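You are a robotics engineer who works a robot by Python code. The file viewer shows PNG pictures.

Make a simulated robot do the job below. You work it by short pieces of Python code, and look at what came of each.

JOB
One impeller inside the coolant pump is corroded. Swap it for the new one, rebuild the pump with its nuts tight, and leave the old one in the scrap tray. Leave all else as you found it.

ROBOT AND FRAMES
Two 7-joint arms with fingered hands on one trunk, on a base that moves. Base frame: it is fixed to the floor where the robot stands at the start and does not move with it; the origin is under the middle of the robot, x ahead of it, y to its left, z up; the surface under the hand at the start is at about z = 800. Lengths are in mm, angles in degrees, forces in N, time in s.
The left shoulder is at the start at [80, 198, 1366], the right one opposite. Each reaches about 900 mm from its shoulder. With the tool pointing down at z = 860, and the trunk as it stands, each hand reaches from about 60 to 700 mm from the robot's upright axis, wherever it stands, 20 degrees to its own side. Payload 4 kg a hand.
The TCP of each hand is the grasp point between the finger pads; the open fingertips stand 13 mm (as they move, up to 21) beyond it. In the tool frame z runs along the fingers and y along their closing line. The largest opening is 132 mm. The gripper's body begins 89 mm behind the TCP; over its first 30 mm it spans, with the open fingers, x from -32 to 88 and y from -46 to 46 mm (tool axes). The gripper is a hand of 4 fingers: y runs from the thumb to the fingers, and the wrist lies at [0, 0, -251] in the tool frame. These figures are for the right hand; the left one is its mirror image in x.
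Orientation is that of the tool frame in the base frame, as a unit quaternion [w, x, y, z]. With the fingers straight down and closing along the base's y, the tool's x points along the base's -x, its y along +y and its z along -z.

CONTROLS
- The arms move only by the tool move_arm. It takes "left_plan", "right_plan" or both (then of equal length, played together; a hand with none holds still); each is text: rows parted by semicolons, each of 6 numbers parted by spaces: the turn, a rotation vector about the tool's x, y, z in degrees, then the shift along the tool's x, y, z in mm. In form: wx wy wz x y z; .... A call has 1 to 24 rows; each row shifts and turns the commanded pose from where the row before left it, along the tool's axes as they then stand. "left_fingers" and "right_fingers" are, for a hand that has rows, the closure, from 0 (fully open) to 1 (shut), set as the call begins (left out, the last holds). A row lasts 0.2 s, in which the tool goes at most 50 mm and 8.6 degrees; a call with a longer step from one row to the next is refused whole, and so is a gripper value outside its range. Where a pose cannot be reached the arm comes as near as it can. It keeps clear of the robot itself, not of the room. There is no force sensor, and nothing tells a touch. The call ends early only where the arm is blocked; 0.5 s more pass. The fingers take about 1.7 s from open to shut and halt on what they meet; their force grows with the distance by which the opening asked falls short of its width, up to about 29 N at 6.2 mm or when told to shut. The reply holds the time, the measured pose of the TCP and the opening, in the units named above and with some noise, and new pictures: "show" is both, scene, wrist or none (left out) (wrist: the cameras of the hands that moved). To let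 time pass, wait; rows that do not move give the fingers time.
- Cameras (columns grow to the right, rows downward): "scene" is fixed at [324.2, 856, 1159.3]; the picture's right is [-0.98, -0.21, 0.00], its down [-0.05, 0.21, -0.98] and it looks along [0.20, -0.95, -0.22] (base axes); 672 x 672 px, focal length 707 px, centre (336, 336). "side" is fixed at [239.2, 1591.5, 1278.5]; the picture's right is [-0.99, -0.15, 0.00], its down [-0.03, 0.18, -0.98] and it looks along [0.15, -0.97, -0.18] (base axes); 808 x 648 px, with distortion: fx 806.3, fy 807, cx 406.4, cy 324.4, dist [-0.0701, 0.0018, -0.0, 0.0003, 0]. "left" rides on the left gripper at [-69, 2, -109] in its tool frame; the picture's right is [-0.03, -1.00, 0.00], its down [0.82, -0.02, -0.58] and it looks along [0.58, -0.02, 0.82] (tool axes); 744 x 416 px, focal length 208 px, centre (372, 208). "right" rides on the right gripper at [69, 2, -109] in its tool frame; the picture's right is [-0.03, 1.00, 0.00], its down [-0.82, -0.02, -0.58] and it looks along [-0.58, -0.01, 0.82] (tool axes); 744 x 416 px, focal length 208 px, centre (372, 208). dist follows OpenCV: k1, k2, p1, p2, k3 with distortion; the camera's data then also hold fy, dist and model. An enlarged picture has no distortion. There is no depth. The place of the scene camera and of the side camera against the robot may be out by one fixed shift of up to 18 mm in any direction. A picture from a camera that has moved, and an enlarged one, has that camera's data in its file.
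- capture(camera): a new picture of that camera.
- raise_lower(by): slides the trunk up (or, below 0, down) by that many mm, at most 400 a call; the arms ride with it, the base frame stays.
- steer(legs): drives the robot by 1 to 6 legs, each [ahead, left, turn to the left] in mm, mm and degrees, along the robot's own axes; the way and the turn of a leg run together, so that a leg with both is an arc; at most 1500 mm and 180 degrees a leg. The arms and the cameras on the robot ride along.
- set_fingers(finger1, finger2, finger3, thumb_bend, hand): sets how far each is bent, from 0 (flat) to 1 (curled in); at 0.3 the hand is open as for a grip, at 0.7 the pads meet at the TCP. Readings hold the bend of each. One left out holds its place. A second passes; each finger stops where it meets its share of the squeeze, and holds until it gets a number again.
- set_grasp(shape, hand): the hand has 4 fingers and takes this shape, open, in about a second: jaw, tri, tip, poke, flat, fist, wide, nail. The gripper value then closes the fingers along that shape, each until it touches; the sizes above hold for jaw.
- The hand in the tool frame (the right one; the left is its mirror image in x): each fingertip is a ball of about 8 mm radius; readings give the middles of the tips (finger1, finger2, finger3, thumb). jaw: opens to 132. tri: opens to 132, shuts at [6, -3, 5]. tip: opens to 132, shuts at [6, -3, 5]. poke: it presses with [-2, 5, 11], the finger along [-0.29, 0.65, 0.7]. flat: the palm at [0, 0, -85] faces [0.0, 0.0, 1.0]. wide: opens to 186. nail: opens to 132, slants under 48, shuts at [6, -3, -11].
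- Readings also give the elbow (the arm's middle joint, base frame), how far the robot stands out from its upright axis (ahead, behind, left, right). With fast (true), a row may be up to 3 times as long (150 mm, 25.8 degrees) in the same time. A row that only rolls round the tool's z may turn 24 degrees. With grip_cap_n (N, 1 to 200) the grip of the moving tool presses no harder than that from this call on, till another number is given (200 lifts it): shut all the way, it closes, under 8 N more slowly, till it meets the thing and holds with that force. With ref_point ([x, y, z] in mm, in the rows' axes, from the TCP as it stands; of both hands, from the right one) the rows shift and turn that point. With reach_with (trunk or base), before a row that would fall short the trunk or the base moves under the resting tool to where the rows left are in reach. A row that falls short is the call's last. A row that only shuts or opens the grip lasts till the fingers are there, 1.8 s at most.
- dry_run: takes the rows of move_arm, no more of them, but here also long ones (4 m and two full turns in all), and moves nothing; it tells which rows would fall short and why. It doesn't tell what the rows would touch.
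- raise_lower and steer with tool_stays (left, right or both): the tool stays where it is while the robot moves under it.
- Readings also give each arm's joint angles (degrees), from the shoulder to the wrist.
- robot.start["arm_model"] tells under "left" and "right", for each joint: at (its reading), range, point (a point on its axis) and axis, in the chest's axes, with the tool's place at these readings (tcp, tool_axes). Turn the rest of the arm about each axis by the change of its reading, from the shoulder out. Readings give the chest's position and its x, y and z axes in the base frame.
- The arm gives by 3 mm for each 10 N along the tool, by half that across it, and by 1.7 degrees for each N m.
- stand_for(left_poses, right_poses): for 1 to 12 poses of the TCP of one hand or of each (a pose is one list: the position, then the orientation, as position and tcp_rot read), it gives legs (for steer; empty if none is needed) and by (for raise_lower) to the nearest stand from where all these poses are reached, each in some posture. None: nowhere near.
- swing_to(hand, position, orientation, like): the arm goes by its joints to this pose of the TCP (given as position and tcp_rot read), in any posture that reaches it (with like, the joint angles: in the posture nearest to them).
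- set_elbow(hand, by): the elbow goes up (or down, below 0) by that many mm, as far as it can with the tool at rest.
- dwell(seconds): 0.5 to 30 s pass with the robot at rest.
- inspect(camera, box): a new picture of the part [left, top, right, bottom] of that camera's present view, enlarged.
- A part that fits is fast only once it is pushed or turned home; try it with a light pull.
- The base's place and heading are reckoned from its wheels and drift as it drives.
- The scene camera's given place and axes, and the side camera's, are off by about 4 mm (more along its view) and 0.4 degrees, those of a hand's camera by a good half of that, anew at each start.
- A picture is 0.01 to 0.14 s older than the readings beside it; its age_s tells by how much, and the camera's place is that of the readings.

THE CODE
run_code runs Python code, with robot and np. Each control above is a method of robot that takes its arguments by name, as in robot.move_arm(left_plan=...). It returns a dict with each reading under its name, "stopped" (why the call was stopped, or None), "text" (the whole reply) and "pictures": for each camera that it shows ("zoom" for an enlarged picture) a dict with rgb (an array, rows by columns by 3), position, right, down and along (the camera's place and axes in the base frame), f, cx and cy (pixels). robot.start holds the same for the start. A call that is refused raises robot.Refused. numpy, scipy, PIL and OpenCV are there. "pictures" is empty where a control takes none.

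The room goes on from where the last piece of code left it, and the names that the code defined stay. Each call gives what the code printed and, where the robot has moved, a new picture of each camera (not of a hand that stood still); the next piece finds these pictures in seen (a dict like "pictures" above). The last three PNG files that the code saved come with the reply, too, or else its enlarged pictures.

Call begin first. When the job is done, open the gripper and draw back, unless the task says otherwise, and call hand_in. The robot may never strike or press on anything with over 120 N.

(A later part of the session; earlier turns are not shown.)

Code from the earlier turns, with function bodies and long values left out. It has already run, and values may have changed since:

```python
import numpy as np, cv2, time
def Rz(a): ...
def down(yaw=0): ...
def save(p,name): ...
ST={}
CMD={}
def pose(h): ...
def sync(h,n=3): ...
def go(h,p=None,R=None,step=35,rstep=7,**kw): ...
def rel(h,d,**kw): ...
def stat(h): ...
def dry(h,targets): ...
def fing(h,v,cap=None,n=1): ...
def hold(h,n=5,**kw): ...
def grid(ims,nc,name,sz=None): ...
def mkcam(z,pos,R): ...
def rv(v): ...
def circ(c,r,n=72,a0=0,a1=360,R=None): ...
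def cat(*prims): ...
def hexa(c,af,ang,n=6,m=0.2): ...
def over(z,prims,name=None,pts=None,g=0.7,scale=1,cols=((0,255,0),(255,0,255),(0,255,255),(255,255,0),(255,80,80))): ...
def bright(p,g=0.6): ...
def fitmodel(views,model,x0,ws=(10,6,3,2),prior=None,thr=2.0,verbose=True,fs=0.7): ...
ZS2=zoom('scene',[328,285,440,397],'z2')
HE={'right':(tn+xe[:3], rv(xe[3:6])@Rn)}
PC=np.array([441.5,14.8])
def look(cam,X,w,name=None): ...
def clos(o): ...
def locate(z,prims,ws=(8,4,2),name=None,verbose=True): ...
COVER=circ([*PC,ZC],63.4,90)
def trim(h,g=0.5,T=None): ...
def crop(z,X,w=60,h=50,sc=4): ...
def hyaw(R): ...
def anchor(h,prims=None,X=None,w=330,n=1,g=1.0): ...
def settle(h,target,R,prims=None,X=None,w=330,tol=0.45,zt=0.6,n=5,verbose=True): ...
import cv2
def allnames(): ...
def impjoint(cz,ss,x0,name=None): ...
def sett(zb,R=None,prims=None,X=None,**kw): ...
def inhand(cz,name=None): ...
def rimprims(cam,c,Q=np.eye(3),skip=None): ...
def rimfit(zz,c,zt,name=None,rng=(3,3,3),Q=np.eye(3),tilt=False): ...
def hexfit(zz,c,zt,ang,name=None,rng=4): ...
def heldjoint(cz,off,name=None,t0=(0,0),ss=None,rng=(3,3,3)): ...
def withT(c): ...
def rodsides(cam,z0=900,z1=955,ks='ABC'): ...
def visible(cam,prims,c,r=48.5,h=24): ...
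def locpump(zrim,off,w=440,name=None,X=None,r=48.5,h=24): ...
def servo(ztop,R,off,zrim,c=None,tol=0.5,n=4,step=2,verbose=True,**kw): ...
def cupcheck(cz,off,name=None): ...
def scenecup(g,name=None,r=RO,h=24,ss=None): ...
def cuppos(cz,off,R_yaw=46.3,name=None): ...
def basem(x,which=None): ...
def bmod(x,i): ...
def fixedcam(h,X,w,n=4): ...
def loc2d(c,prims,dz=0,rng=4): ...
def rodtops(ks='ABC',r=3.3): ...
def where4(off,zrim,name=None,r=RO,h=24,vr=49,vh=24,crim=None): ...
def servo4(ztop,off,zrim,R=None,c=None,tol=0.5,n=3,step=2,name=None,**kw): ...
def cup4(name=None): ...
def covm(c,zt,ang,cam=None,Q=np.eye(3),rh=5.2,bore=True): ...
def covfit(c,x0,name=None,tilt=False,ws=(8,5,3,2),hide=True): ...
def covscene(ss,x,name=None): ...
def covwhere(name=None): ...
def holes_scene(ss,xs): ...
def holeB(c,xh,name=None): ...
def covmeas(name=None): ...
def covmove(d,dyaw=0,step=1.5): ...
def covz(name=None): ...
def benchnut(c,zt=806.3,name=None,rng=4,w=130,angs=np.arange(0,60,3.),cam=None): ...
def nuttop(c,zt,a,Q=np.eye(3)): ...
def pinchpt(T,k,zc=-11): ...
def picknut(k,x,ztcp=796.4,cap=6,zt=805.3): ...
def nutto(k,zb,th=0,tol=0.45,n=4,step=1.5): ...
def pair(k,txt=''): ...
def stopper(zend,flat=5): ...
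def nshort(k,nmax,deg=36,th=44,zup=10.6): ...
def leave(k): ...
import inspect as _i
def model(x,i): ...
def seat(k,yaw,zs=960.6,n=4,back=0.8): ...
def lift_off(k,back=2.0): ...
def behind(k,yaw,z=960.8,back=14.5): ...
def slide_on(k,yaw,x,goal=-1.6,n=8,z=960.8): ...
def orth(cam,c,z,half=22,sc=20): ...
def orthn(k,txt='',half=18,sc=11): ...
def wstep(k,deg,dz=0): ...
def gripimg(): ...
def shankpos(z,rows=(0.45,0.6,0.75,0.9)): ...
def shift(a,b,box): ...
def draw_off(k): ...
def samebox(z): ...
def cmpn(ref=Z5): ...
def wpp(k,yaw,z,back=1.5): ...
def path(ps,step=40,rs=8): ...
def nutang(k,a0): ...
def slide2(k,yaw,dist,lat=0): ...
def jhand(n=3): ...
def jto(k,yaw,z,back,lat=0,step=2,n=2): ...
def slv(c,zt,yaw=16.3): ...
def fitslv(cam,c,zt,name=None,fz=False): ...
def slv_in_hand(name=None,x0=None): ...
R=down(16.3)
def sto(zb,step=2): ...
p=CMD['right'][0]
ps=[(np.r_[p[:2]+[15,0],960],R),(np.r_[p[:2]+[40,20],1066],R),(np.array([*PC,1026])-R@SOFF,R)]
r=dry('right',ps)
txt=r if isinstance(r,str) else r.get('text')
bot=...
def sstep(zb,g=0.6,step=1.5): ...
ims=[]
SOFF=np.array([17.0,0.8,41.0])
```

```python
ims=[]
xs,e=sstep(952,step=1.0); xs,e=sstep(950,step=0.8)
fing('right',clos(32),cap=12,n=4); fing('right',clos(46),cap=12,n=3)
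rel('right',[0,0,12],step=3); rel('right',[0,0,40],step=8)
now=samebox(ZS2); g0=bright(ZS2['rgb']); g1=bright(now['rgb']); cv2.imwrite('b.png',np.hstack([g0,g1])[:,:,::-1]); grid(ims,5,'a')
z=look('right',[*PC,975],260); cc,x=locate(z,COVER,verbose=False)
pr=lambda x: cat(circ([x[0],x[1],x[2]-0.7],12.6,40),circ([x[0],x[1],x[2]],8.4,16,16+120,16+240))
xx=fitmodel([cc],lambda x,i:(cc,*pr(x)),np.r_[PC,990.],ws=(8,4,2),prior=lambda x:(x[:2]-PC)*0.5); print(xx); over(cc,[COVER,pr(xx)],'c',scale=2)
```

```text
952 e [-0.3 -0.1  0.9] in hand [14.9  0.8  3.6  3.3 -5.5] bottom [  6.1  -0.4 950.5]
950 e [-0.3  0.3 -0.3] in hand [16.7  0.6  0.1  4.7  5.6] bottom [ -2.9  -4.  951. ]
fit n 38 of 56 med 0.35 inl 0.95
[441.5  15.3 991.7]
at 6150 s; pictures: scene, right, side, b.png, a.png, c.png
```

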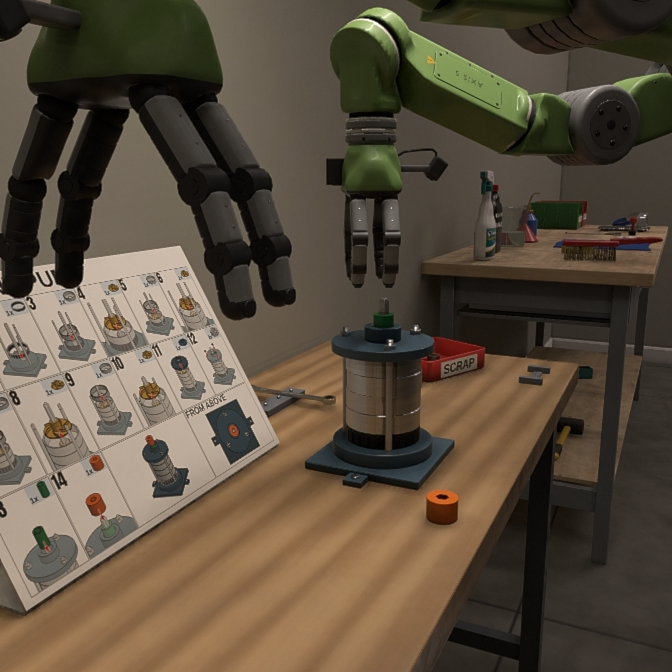

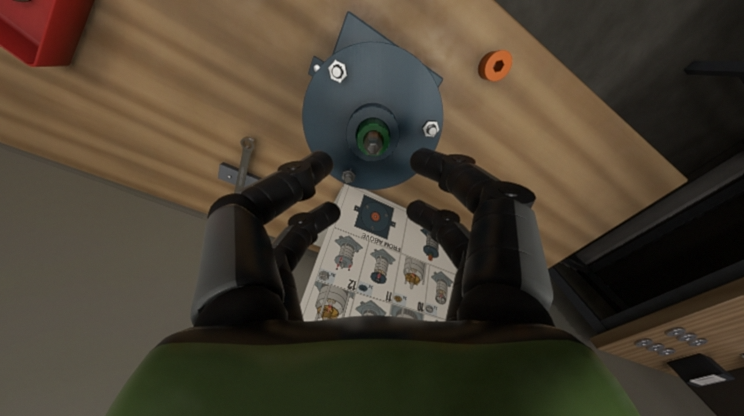

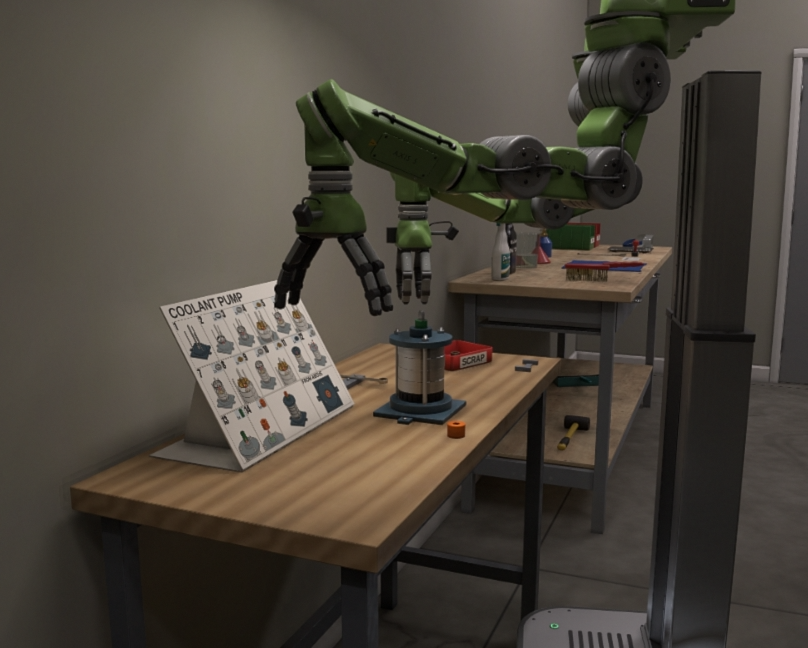

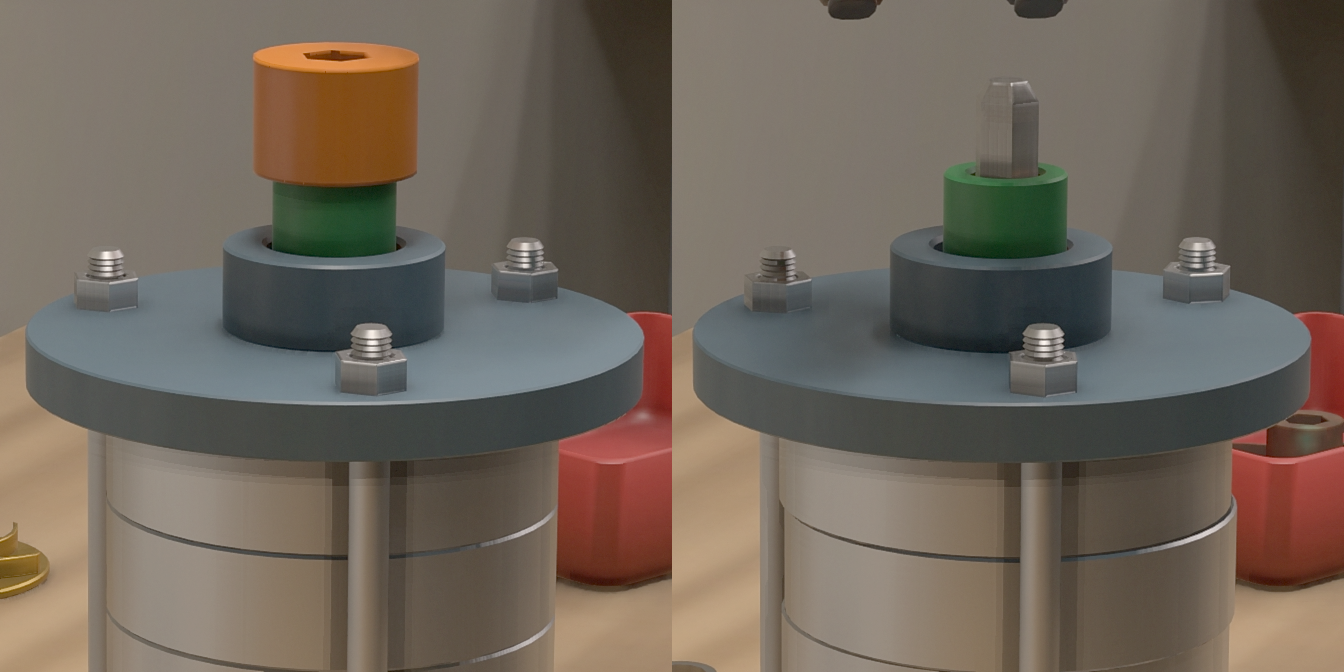

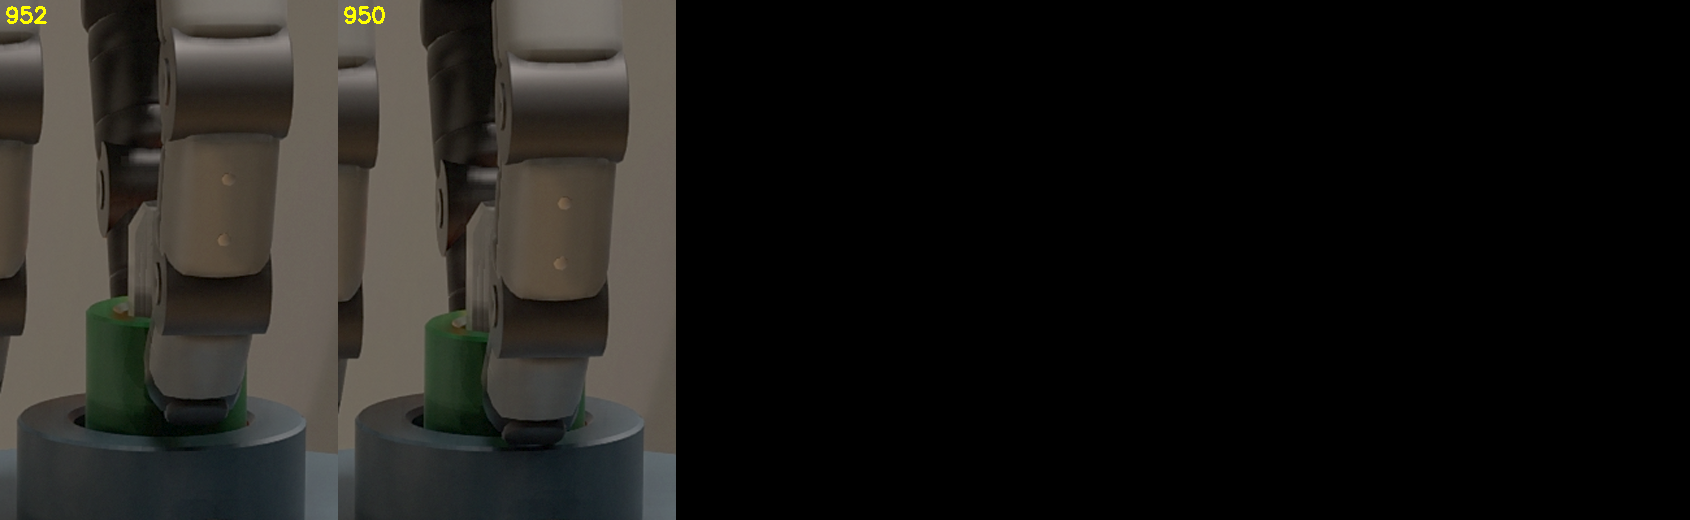

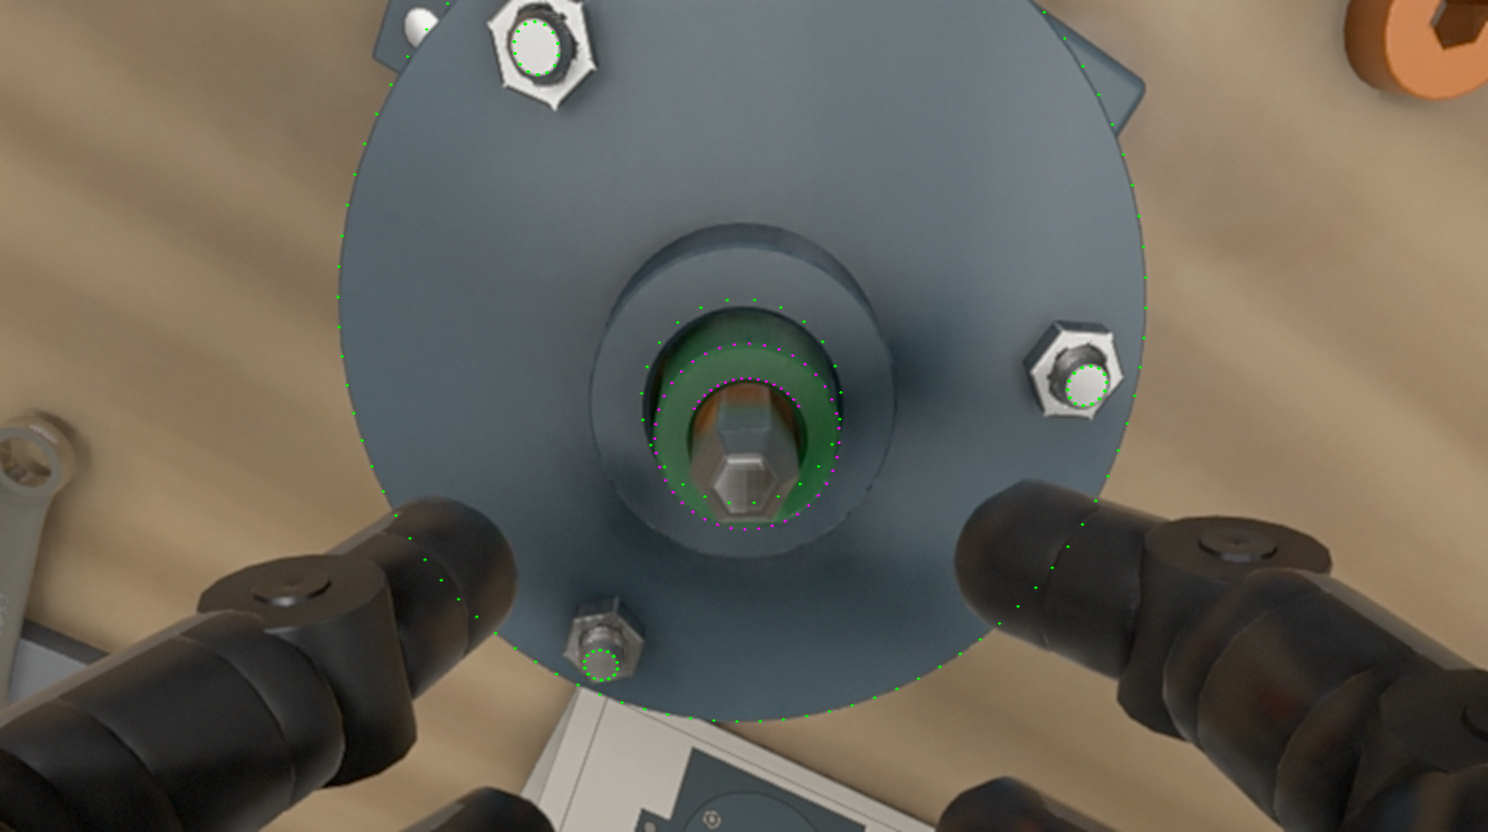

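```python
sync('right',3); CP=np.array([355.,164.]); R=down(30)
ps=[([400,110,1040],down(25)),([*CP,1000],R),([*CP,880],R),([*CP,818],R)]
r=dry('right',ps); txt=r if isinstance(r,str) else r.get('text'); print(txt[:400])
if 'every row' in txt:
    fing('right',clos(52),cap=12,n=1)
    for q in ps[:3]: go('right',*q,step=16)
    sync('right',3); go('right',[*CP,858],R,step=8); stat('right')
    cam=fixedcam('right',[*CP,820],150,3); save(bright(cam),'a'); save(bright(look('scene',[*CP,820],112)),'b')
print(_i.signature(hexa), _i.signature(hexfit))
```

```text
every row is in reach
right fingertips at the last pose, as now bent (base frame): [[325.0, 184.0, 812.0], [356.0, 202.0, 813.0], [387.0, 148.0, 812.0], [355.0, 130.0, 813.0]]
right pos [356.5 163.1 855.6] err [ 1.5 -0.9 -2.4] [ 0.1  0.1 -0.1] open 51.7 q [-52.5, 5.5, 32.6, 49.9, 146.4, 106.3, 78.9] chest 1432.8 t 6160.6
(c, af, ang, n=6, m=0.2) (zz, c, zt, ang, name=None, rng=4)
at 6162 s; pictures: scene, right, side, a.png, b.png
```

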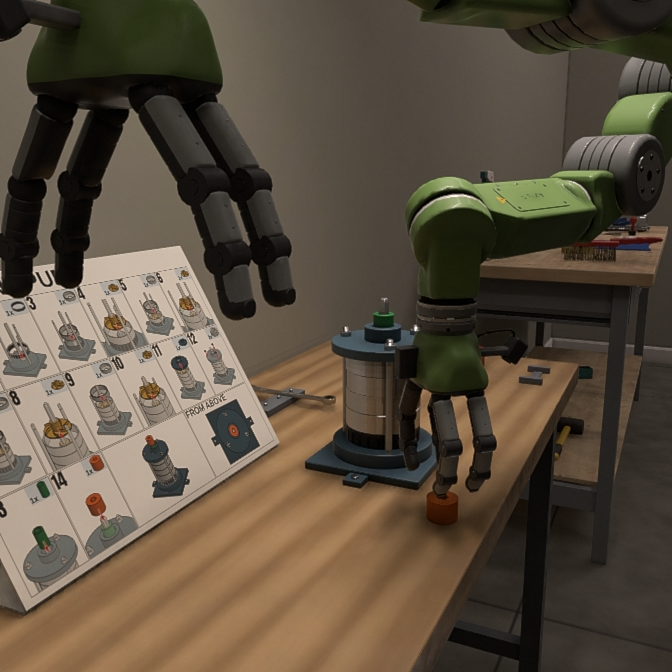

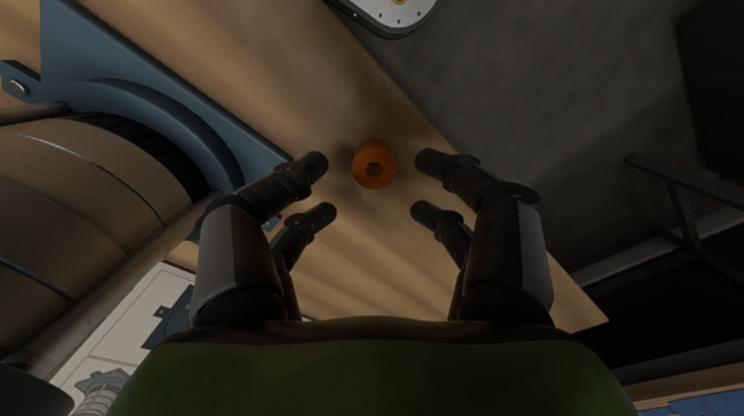

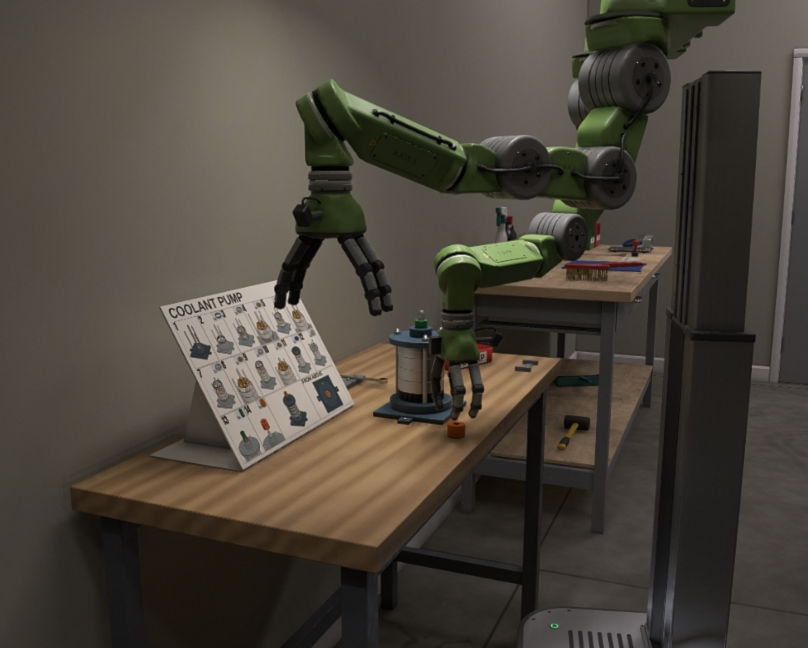

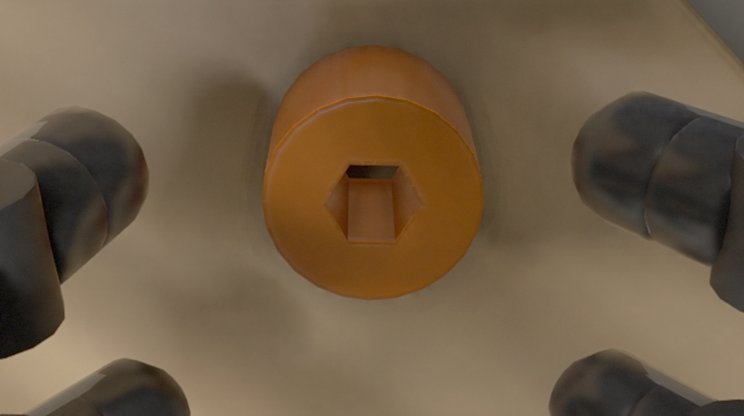

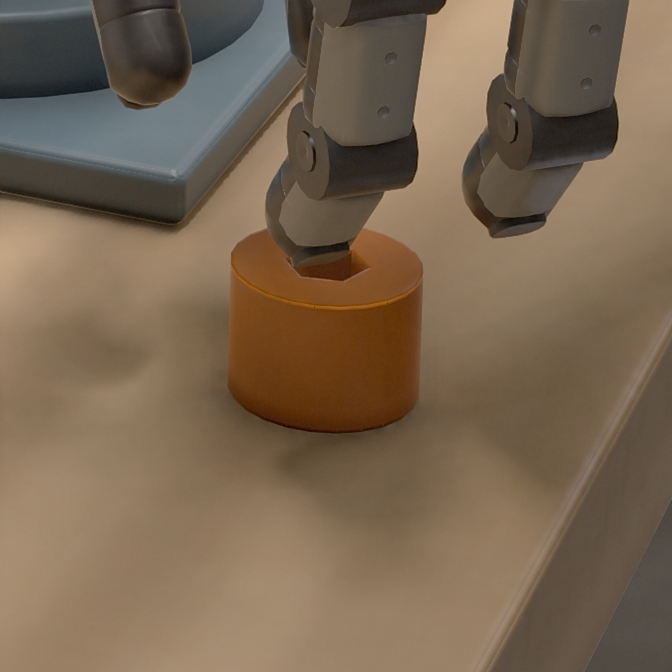

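```python
def cpl(c,zt,ang,af=13.2,yaw=30):
    return cat(circ([*c,zt-0.5],17.0,36,yaw-110,yaw+110),hexa([*c,zt],af,ang),circ([*c,zt-23.5],17.0,14,yaw+180-50,yaw+180+50))
x=fitmodel([cam],lambda x,i:(cam,*cpl(x[:2],x[2],x[3],x[4])),np.r_[CP,824,30,13.2],ws=(14,7,4,2)); print(x); over(cam,[cpl(x[:2],x[2],x[3],x[4])],'a',scale=2)
CP=x[:2]; ztc=x[2]; angc=x[3]; AFC=x[4]; R=down(angc)
go('right',[*CP,ztc+10],R,step=6); go('right',[*CP,ztc-4],R,step=3)
for i in range(4):
    cam=fixedcam('right',[*CP,818],190,3); x=fitmodel([cam],lambda x,i:(cam,*cpl(x[:2],ztc,x[2],AFC)),np.r_[CP,angc],ws=(14,7,4,2),verbose=False); T=cam['T']
    e=T[0]-np.r_[x[:2],ztc-4]; print(x,np.round(e,2),hyaw(T[1]))
    if np.abs(e).max()<0.8 or i==3: break
    rel('right',-0.7*e,step=1)
over(cam,[cpl(x[:2],ztc,x[2],AFC)],'b',scale=2)
```

```text
fit n 70 of 86 med 0.29 inl 0.94
[355.1 163.8 822.   26.8  12.7]
[356.1 164.7  26.9] [-0.4 -1.5 -0. ] 26.710707677145038
[358.4 164.4  25.5] [-0.9 -1.1  1.1] 26.710707677145038
[356.7 165.7  26. ] [ 0.4  0.2 -1.9] 26.710707677145038
[355.8 165.2  26.6] [ 1.   0.1 -1.4] 26.710707677145038
at 6173 s; pictures: scene, right, side, a.png, b.png
```

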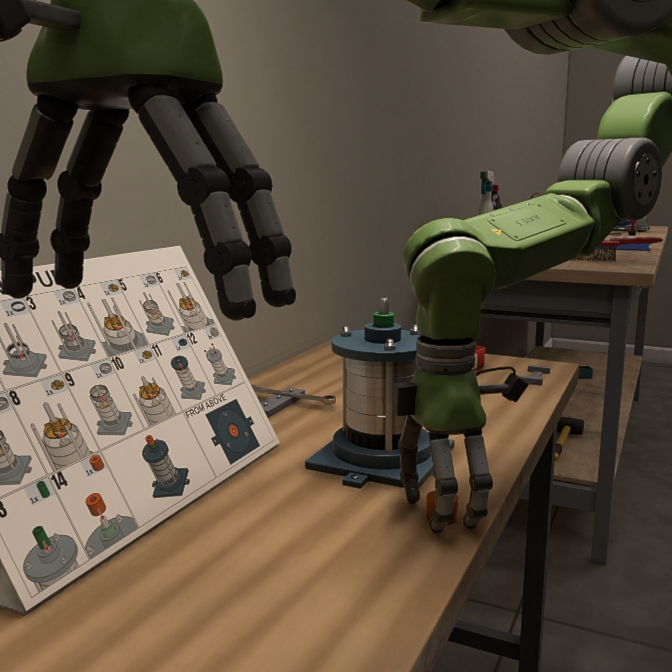

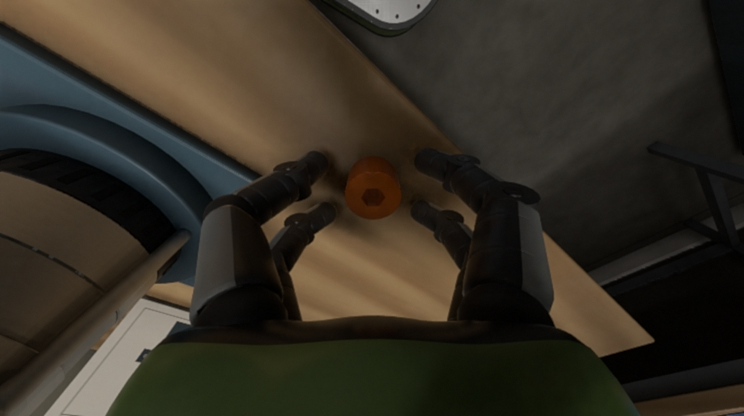

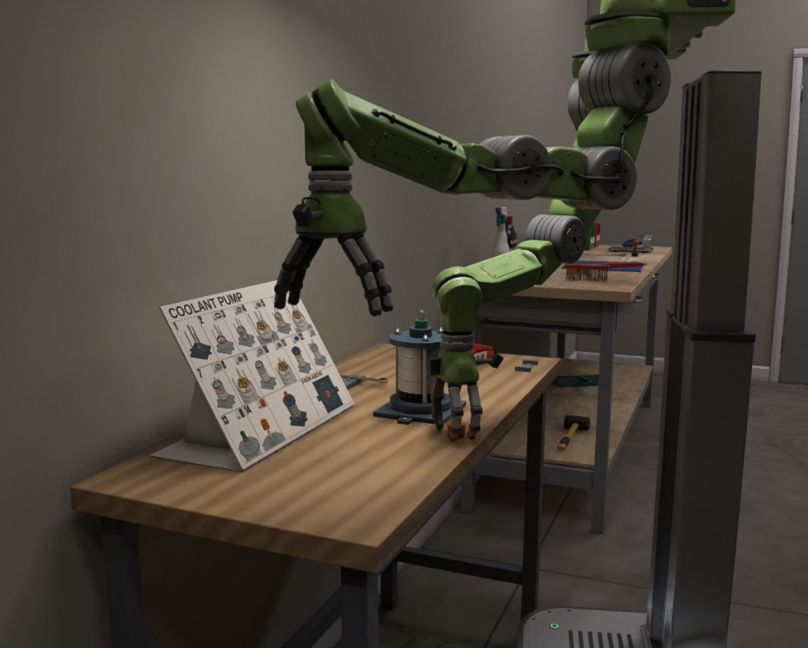

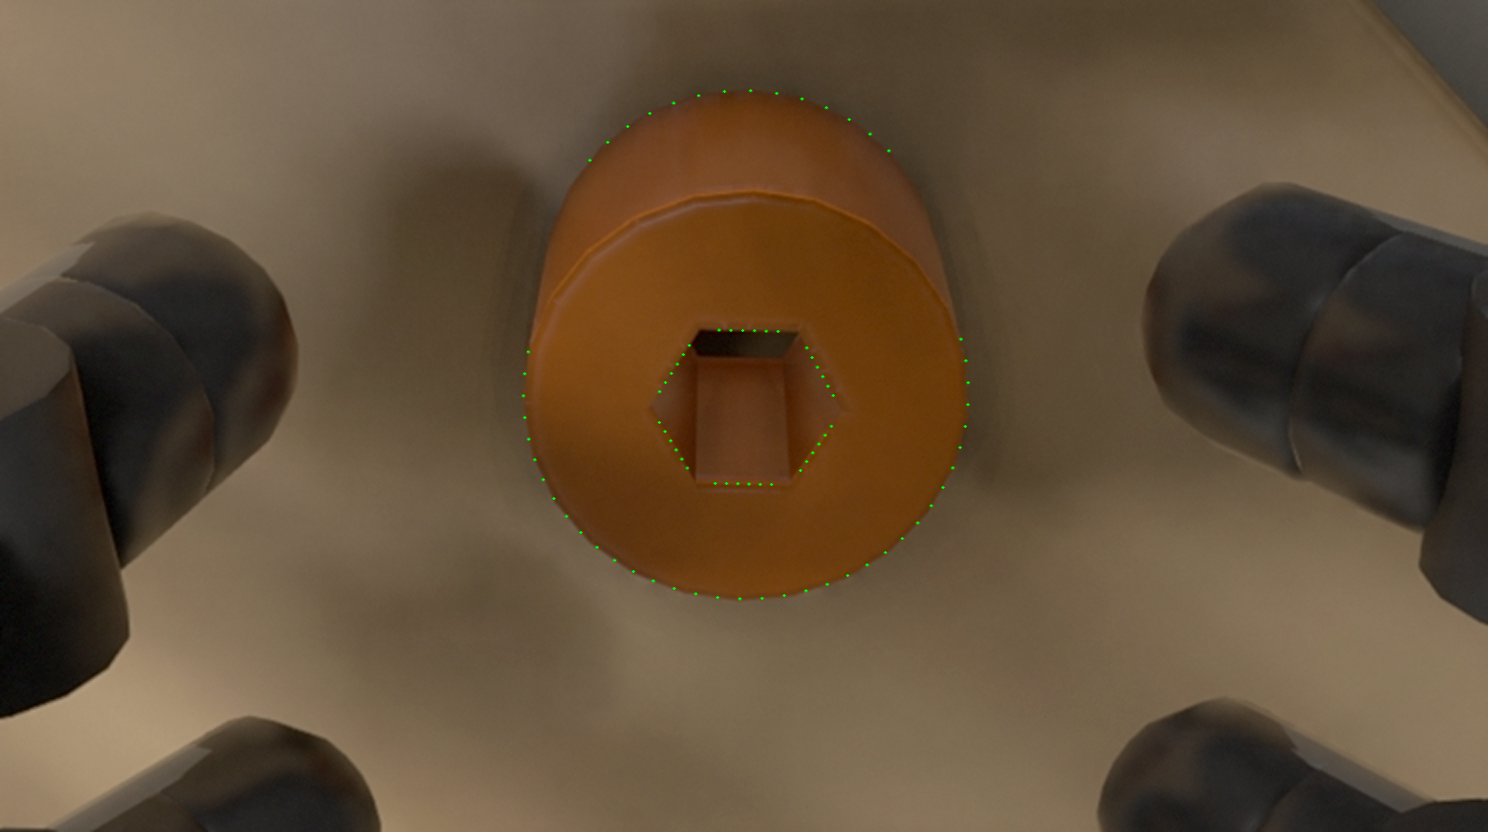

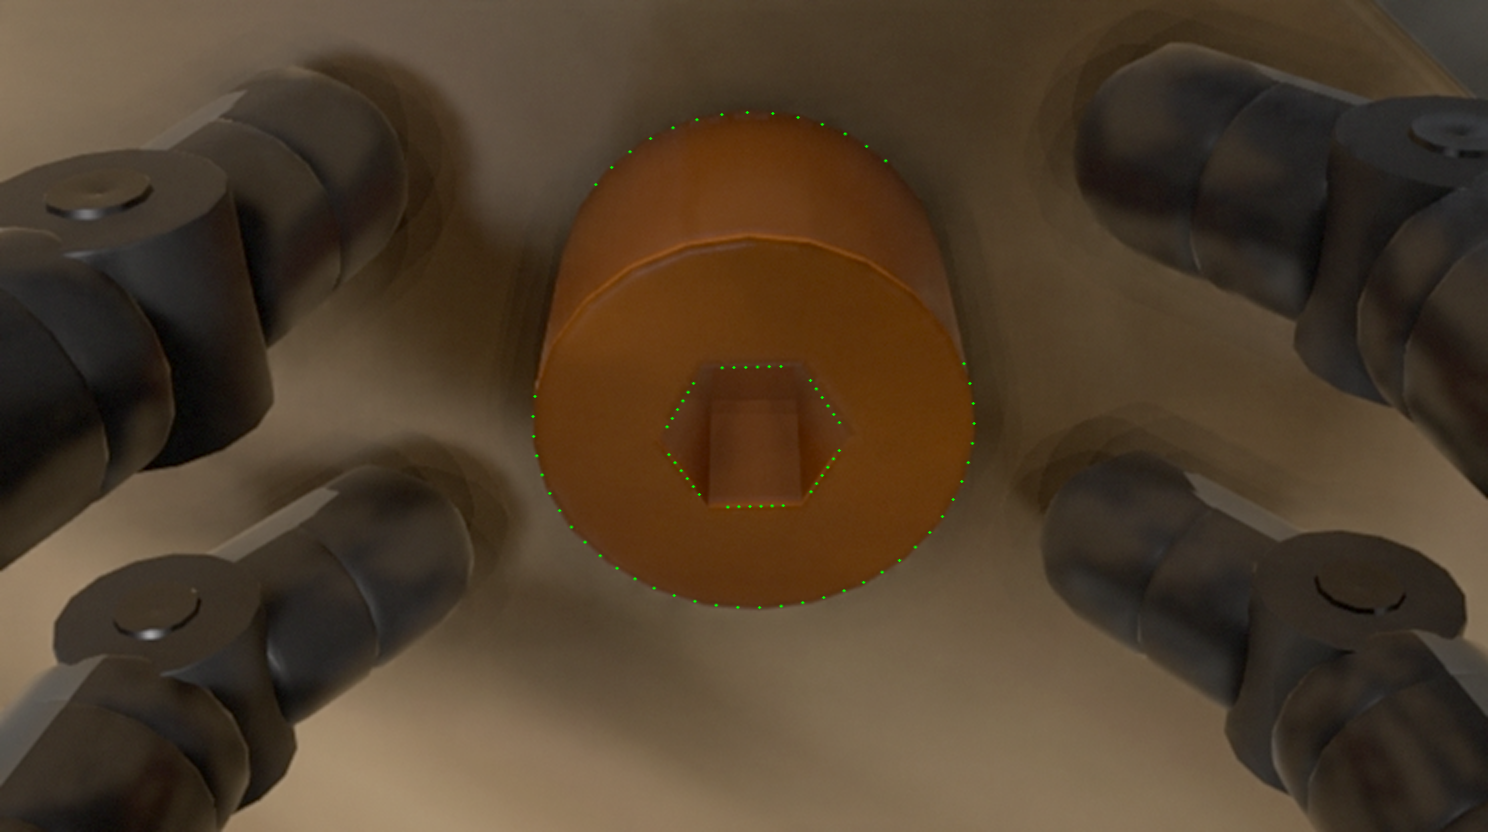

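```python
fing('right',clos(30),cap=12,n=3); fing('right',clos(11),cap=12,n=5); hold('right',2); print(ST['right_fingertips'])
rel('right',[0,0,16],step=3); hold('right',2); print(ST['right_fingertips'])
def cpl_in_hand(name=None,x0=None):
    p,R=pose('right'); z=look('right',p+R@np.array([0,0,2]),190); t,Rc=HE['right']; zc=mkcam(z,t,Rc)
    def prims(x):
        top=x[:3]; Rr=rv([x[3],x[4],0])@Rz(x[5]); ax=Rr[:,2]
        H=hexa([0,0,0],12.8,0); H=(H[0]@Rr.T+top,H[1]@Rr.T)
        return cat(circ(top+0.5*ax,17,30,110,250,R=Rr),circ(top+0.3*ax,16.8,14,-35,35,R=Rr),H,circ(top+23.5*ax,17,10,-25,25,R=Rr))
    x=fitmodel([z],lambda x,i:(zc,*prims(x)),np.array([0,0,-5.4,0,0,0.]) if x0 is None else x0,ws=(12,6,3,2),verbose=False)
    if name: over(zc,[prims(x)],name,scale=2)
    return x,x[:3]+rv([x[3],x[4],0])@np.array([0,0,24.])
xc,bot=cpl_in_hand('a'); print(xc,bot)
save(bright(look('scene',[*CP,830],112)),'b')
```

```text
[[17.7, 14.4, 3.8], [-18.0, 13.7, 4.2], [-18.4, -12.4, 3.2], [18.7, -14.1, 4.4]]
[[17.7, 14.4, 3.8], [-18.0, 13.7, 4.2], [-18.4, -12.4, 3.2], [18.7, -14.1, 4.4]]
[ 0.8 -0.1 -7.9 -0.5  0.2 -1.8] [ 0.9  0.1 16.1]
at 6179 s; pictures: scene, right, side, a.png, b.png
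```

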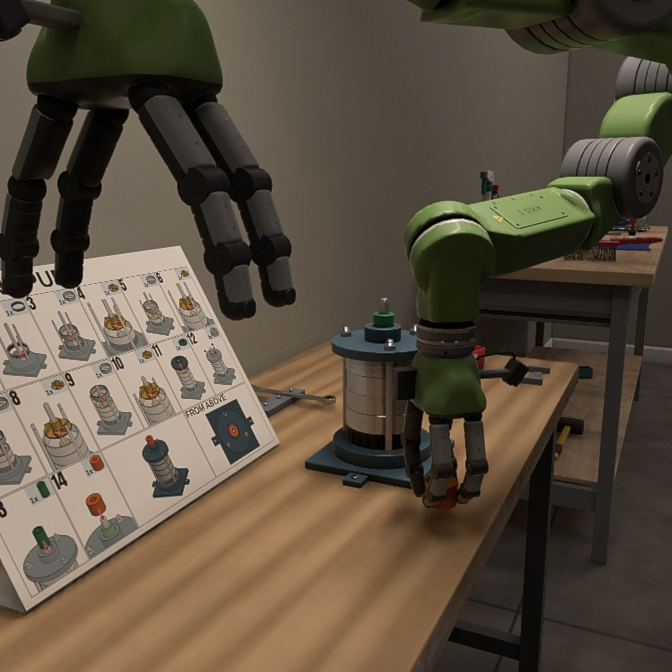

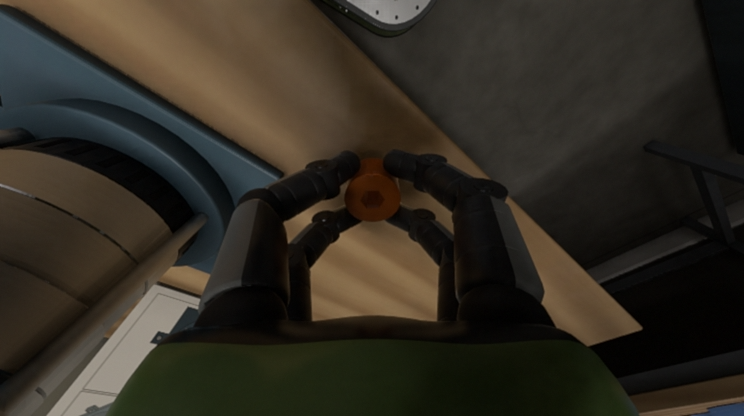

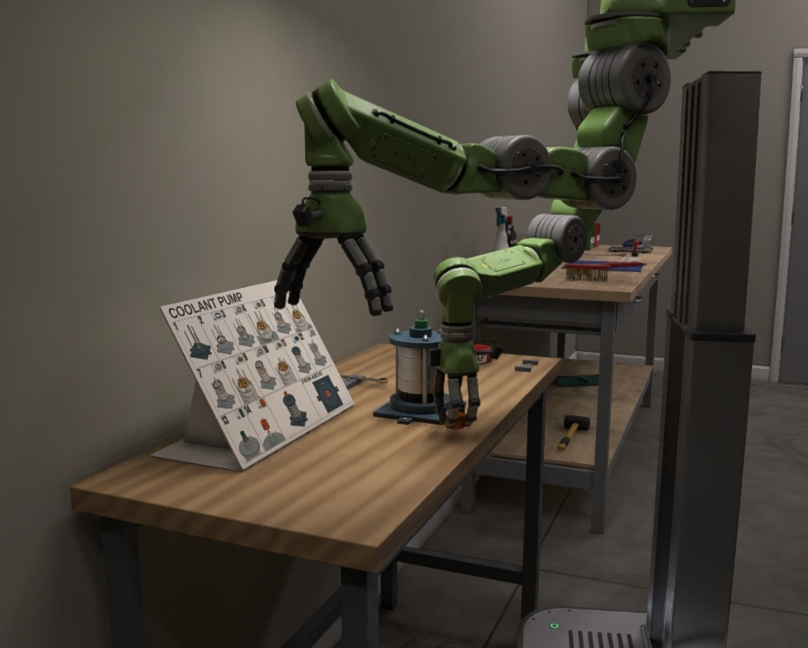

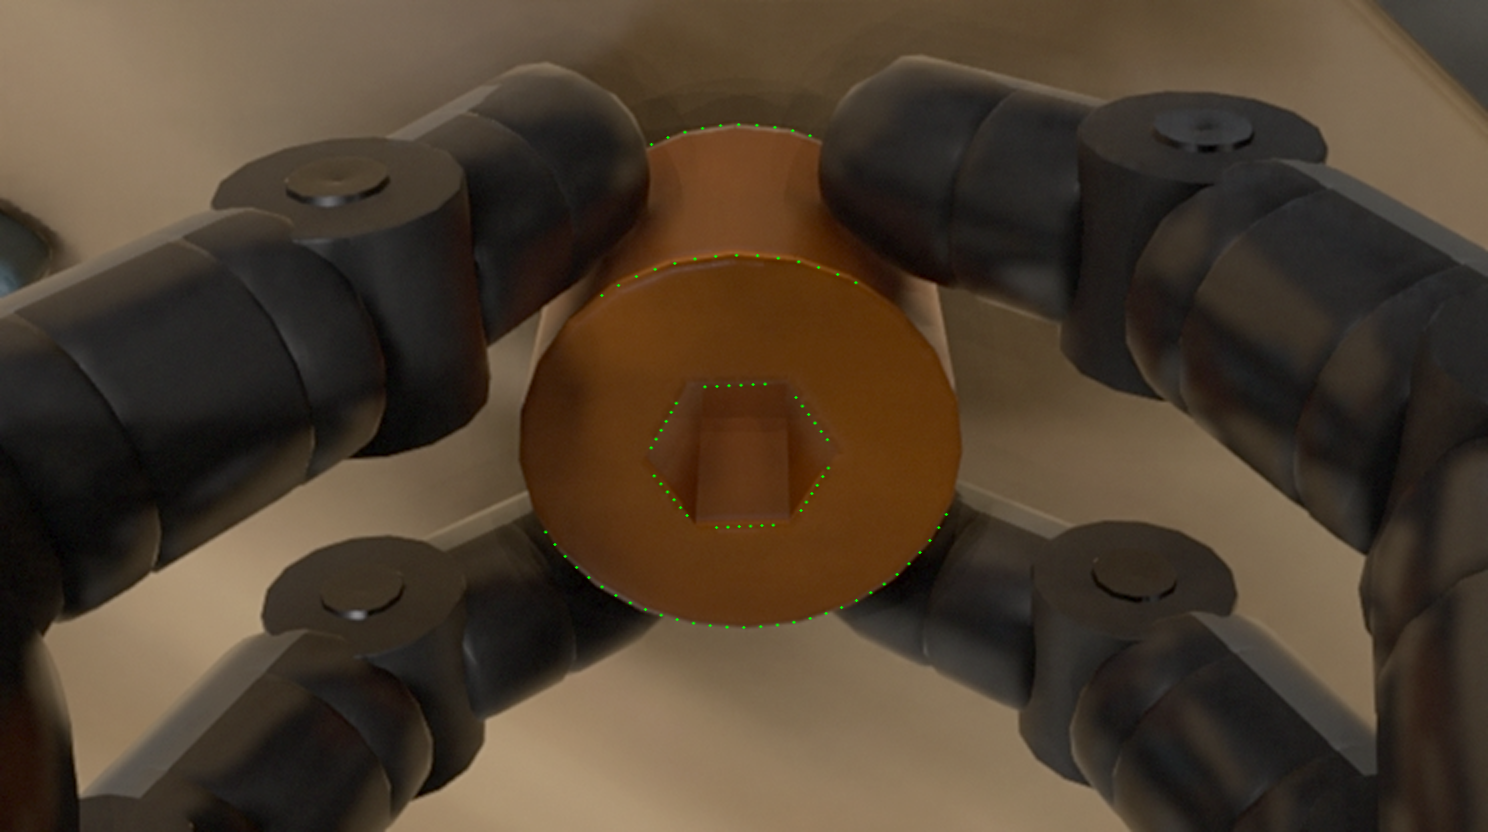

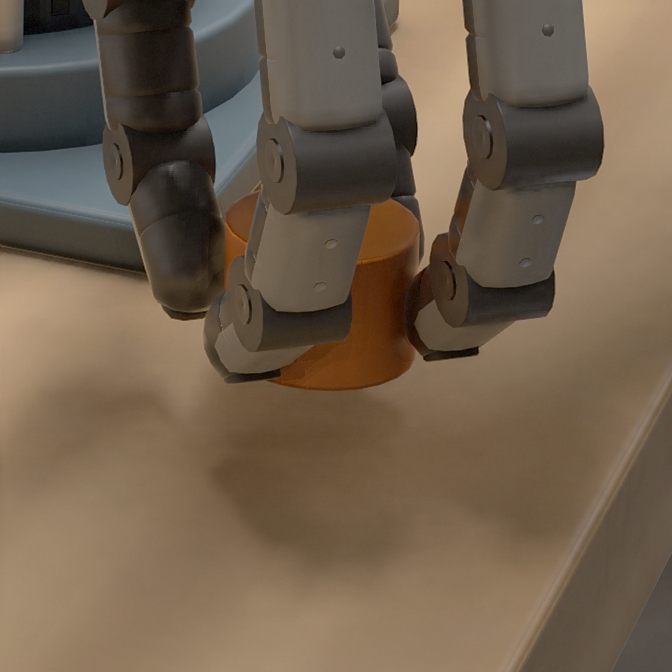

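```python
fing('right',clos(6),cap=12,n=4); hold('right',2); print(ST['right_fingertips'])
xc,bot=cpl_in_hand(x0=xc); print(xc,bot)
sync('right',3); p=CMD['right'][0]
go('right',np.r_[p[:2],930],down(26),step=9); go('right',[372,135,1045],down(22),step=12)
xc,bot=cpl_in_hand(x0=xc); print(xc,bot); COFF=bot.copy(); R=down(16.3+0.7*xc[5])
def cto(zb,step=2):
    t=np.array([*PC,zb])-R@COFF; go('right',t,R,step=step); return t
cto(1028,10); sync('right',3); t=cto(1015,3); c=settle('right',t,R,n=4,zt=0.8)
xc,bot=cpl_in_hand('c',x0=xc); print(xc,bot)
z=look('right',[*PC,985],260); cc,x=locate(z,COVER,verbose=False); T=cc['T']; print('bottom',T[0]+T[1]@bot,'hex',hyaw(T[1])-xc[5])
over(cc,[COVER,circ(T[0]+T[1]@bot,17,24)],'a',scale=2)
s=look('scene',[*PC,1012],112); cv2.imwrite('b.png',crop(s,[*PC,1012],160,130,3)[:,:,::-1])
```

```text
[[17.7, 14.4, 3.8], [-18.0, 13.7, 4.2], [-18.4, -12.4, 3.2], [18.7, -14.1, 4.4]]
[ 0.8 -0.1 -7.8 -0.6  0.1 -2.6] [ 0.8  0.2 16.2]
[ 0.1  0.3 -7.2  0.   0.7 -0.2] [ 0.4  0.3 16.8]
  e [-0.9 -0.5  0.5]  e [-0.8  0.3  0.1]  e [-0.3  0.3 -0.1]
[ 0.9  0.1 -7.8 -0.2 -0.1  0.2] [ 0.9  0.2 16.2]
bottom [ 441.7   15.4 1015.5] hex 15.892341494618716
at 6194 s; pictures: scene, right, side, c.png, a.png, b.png
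```

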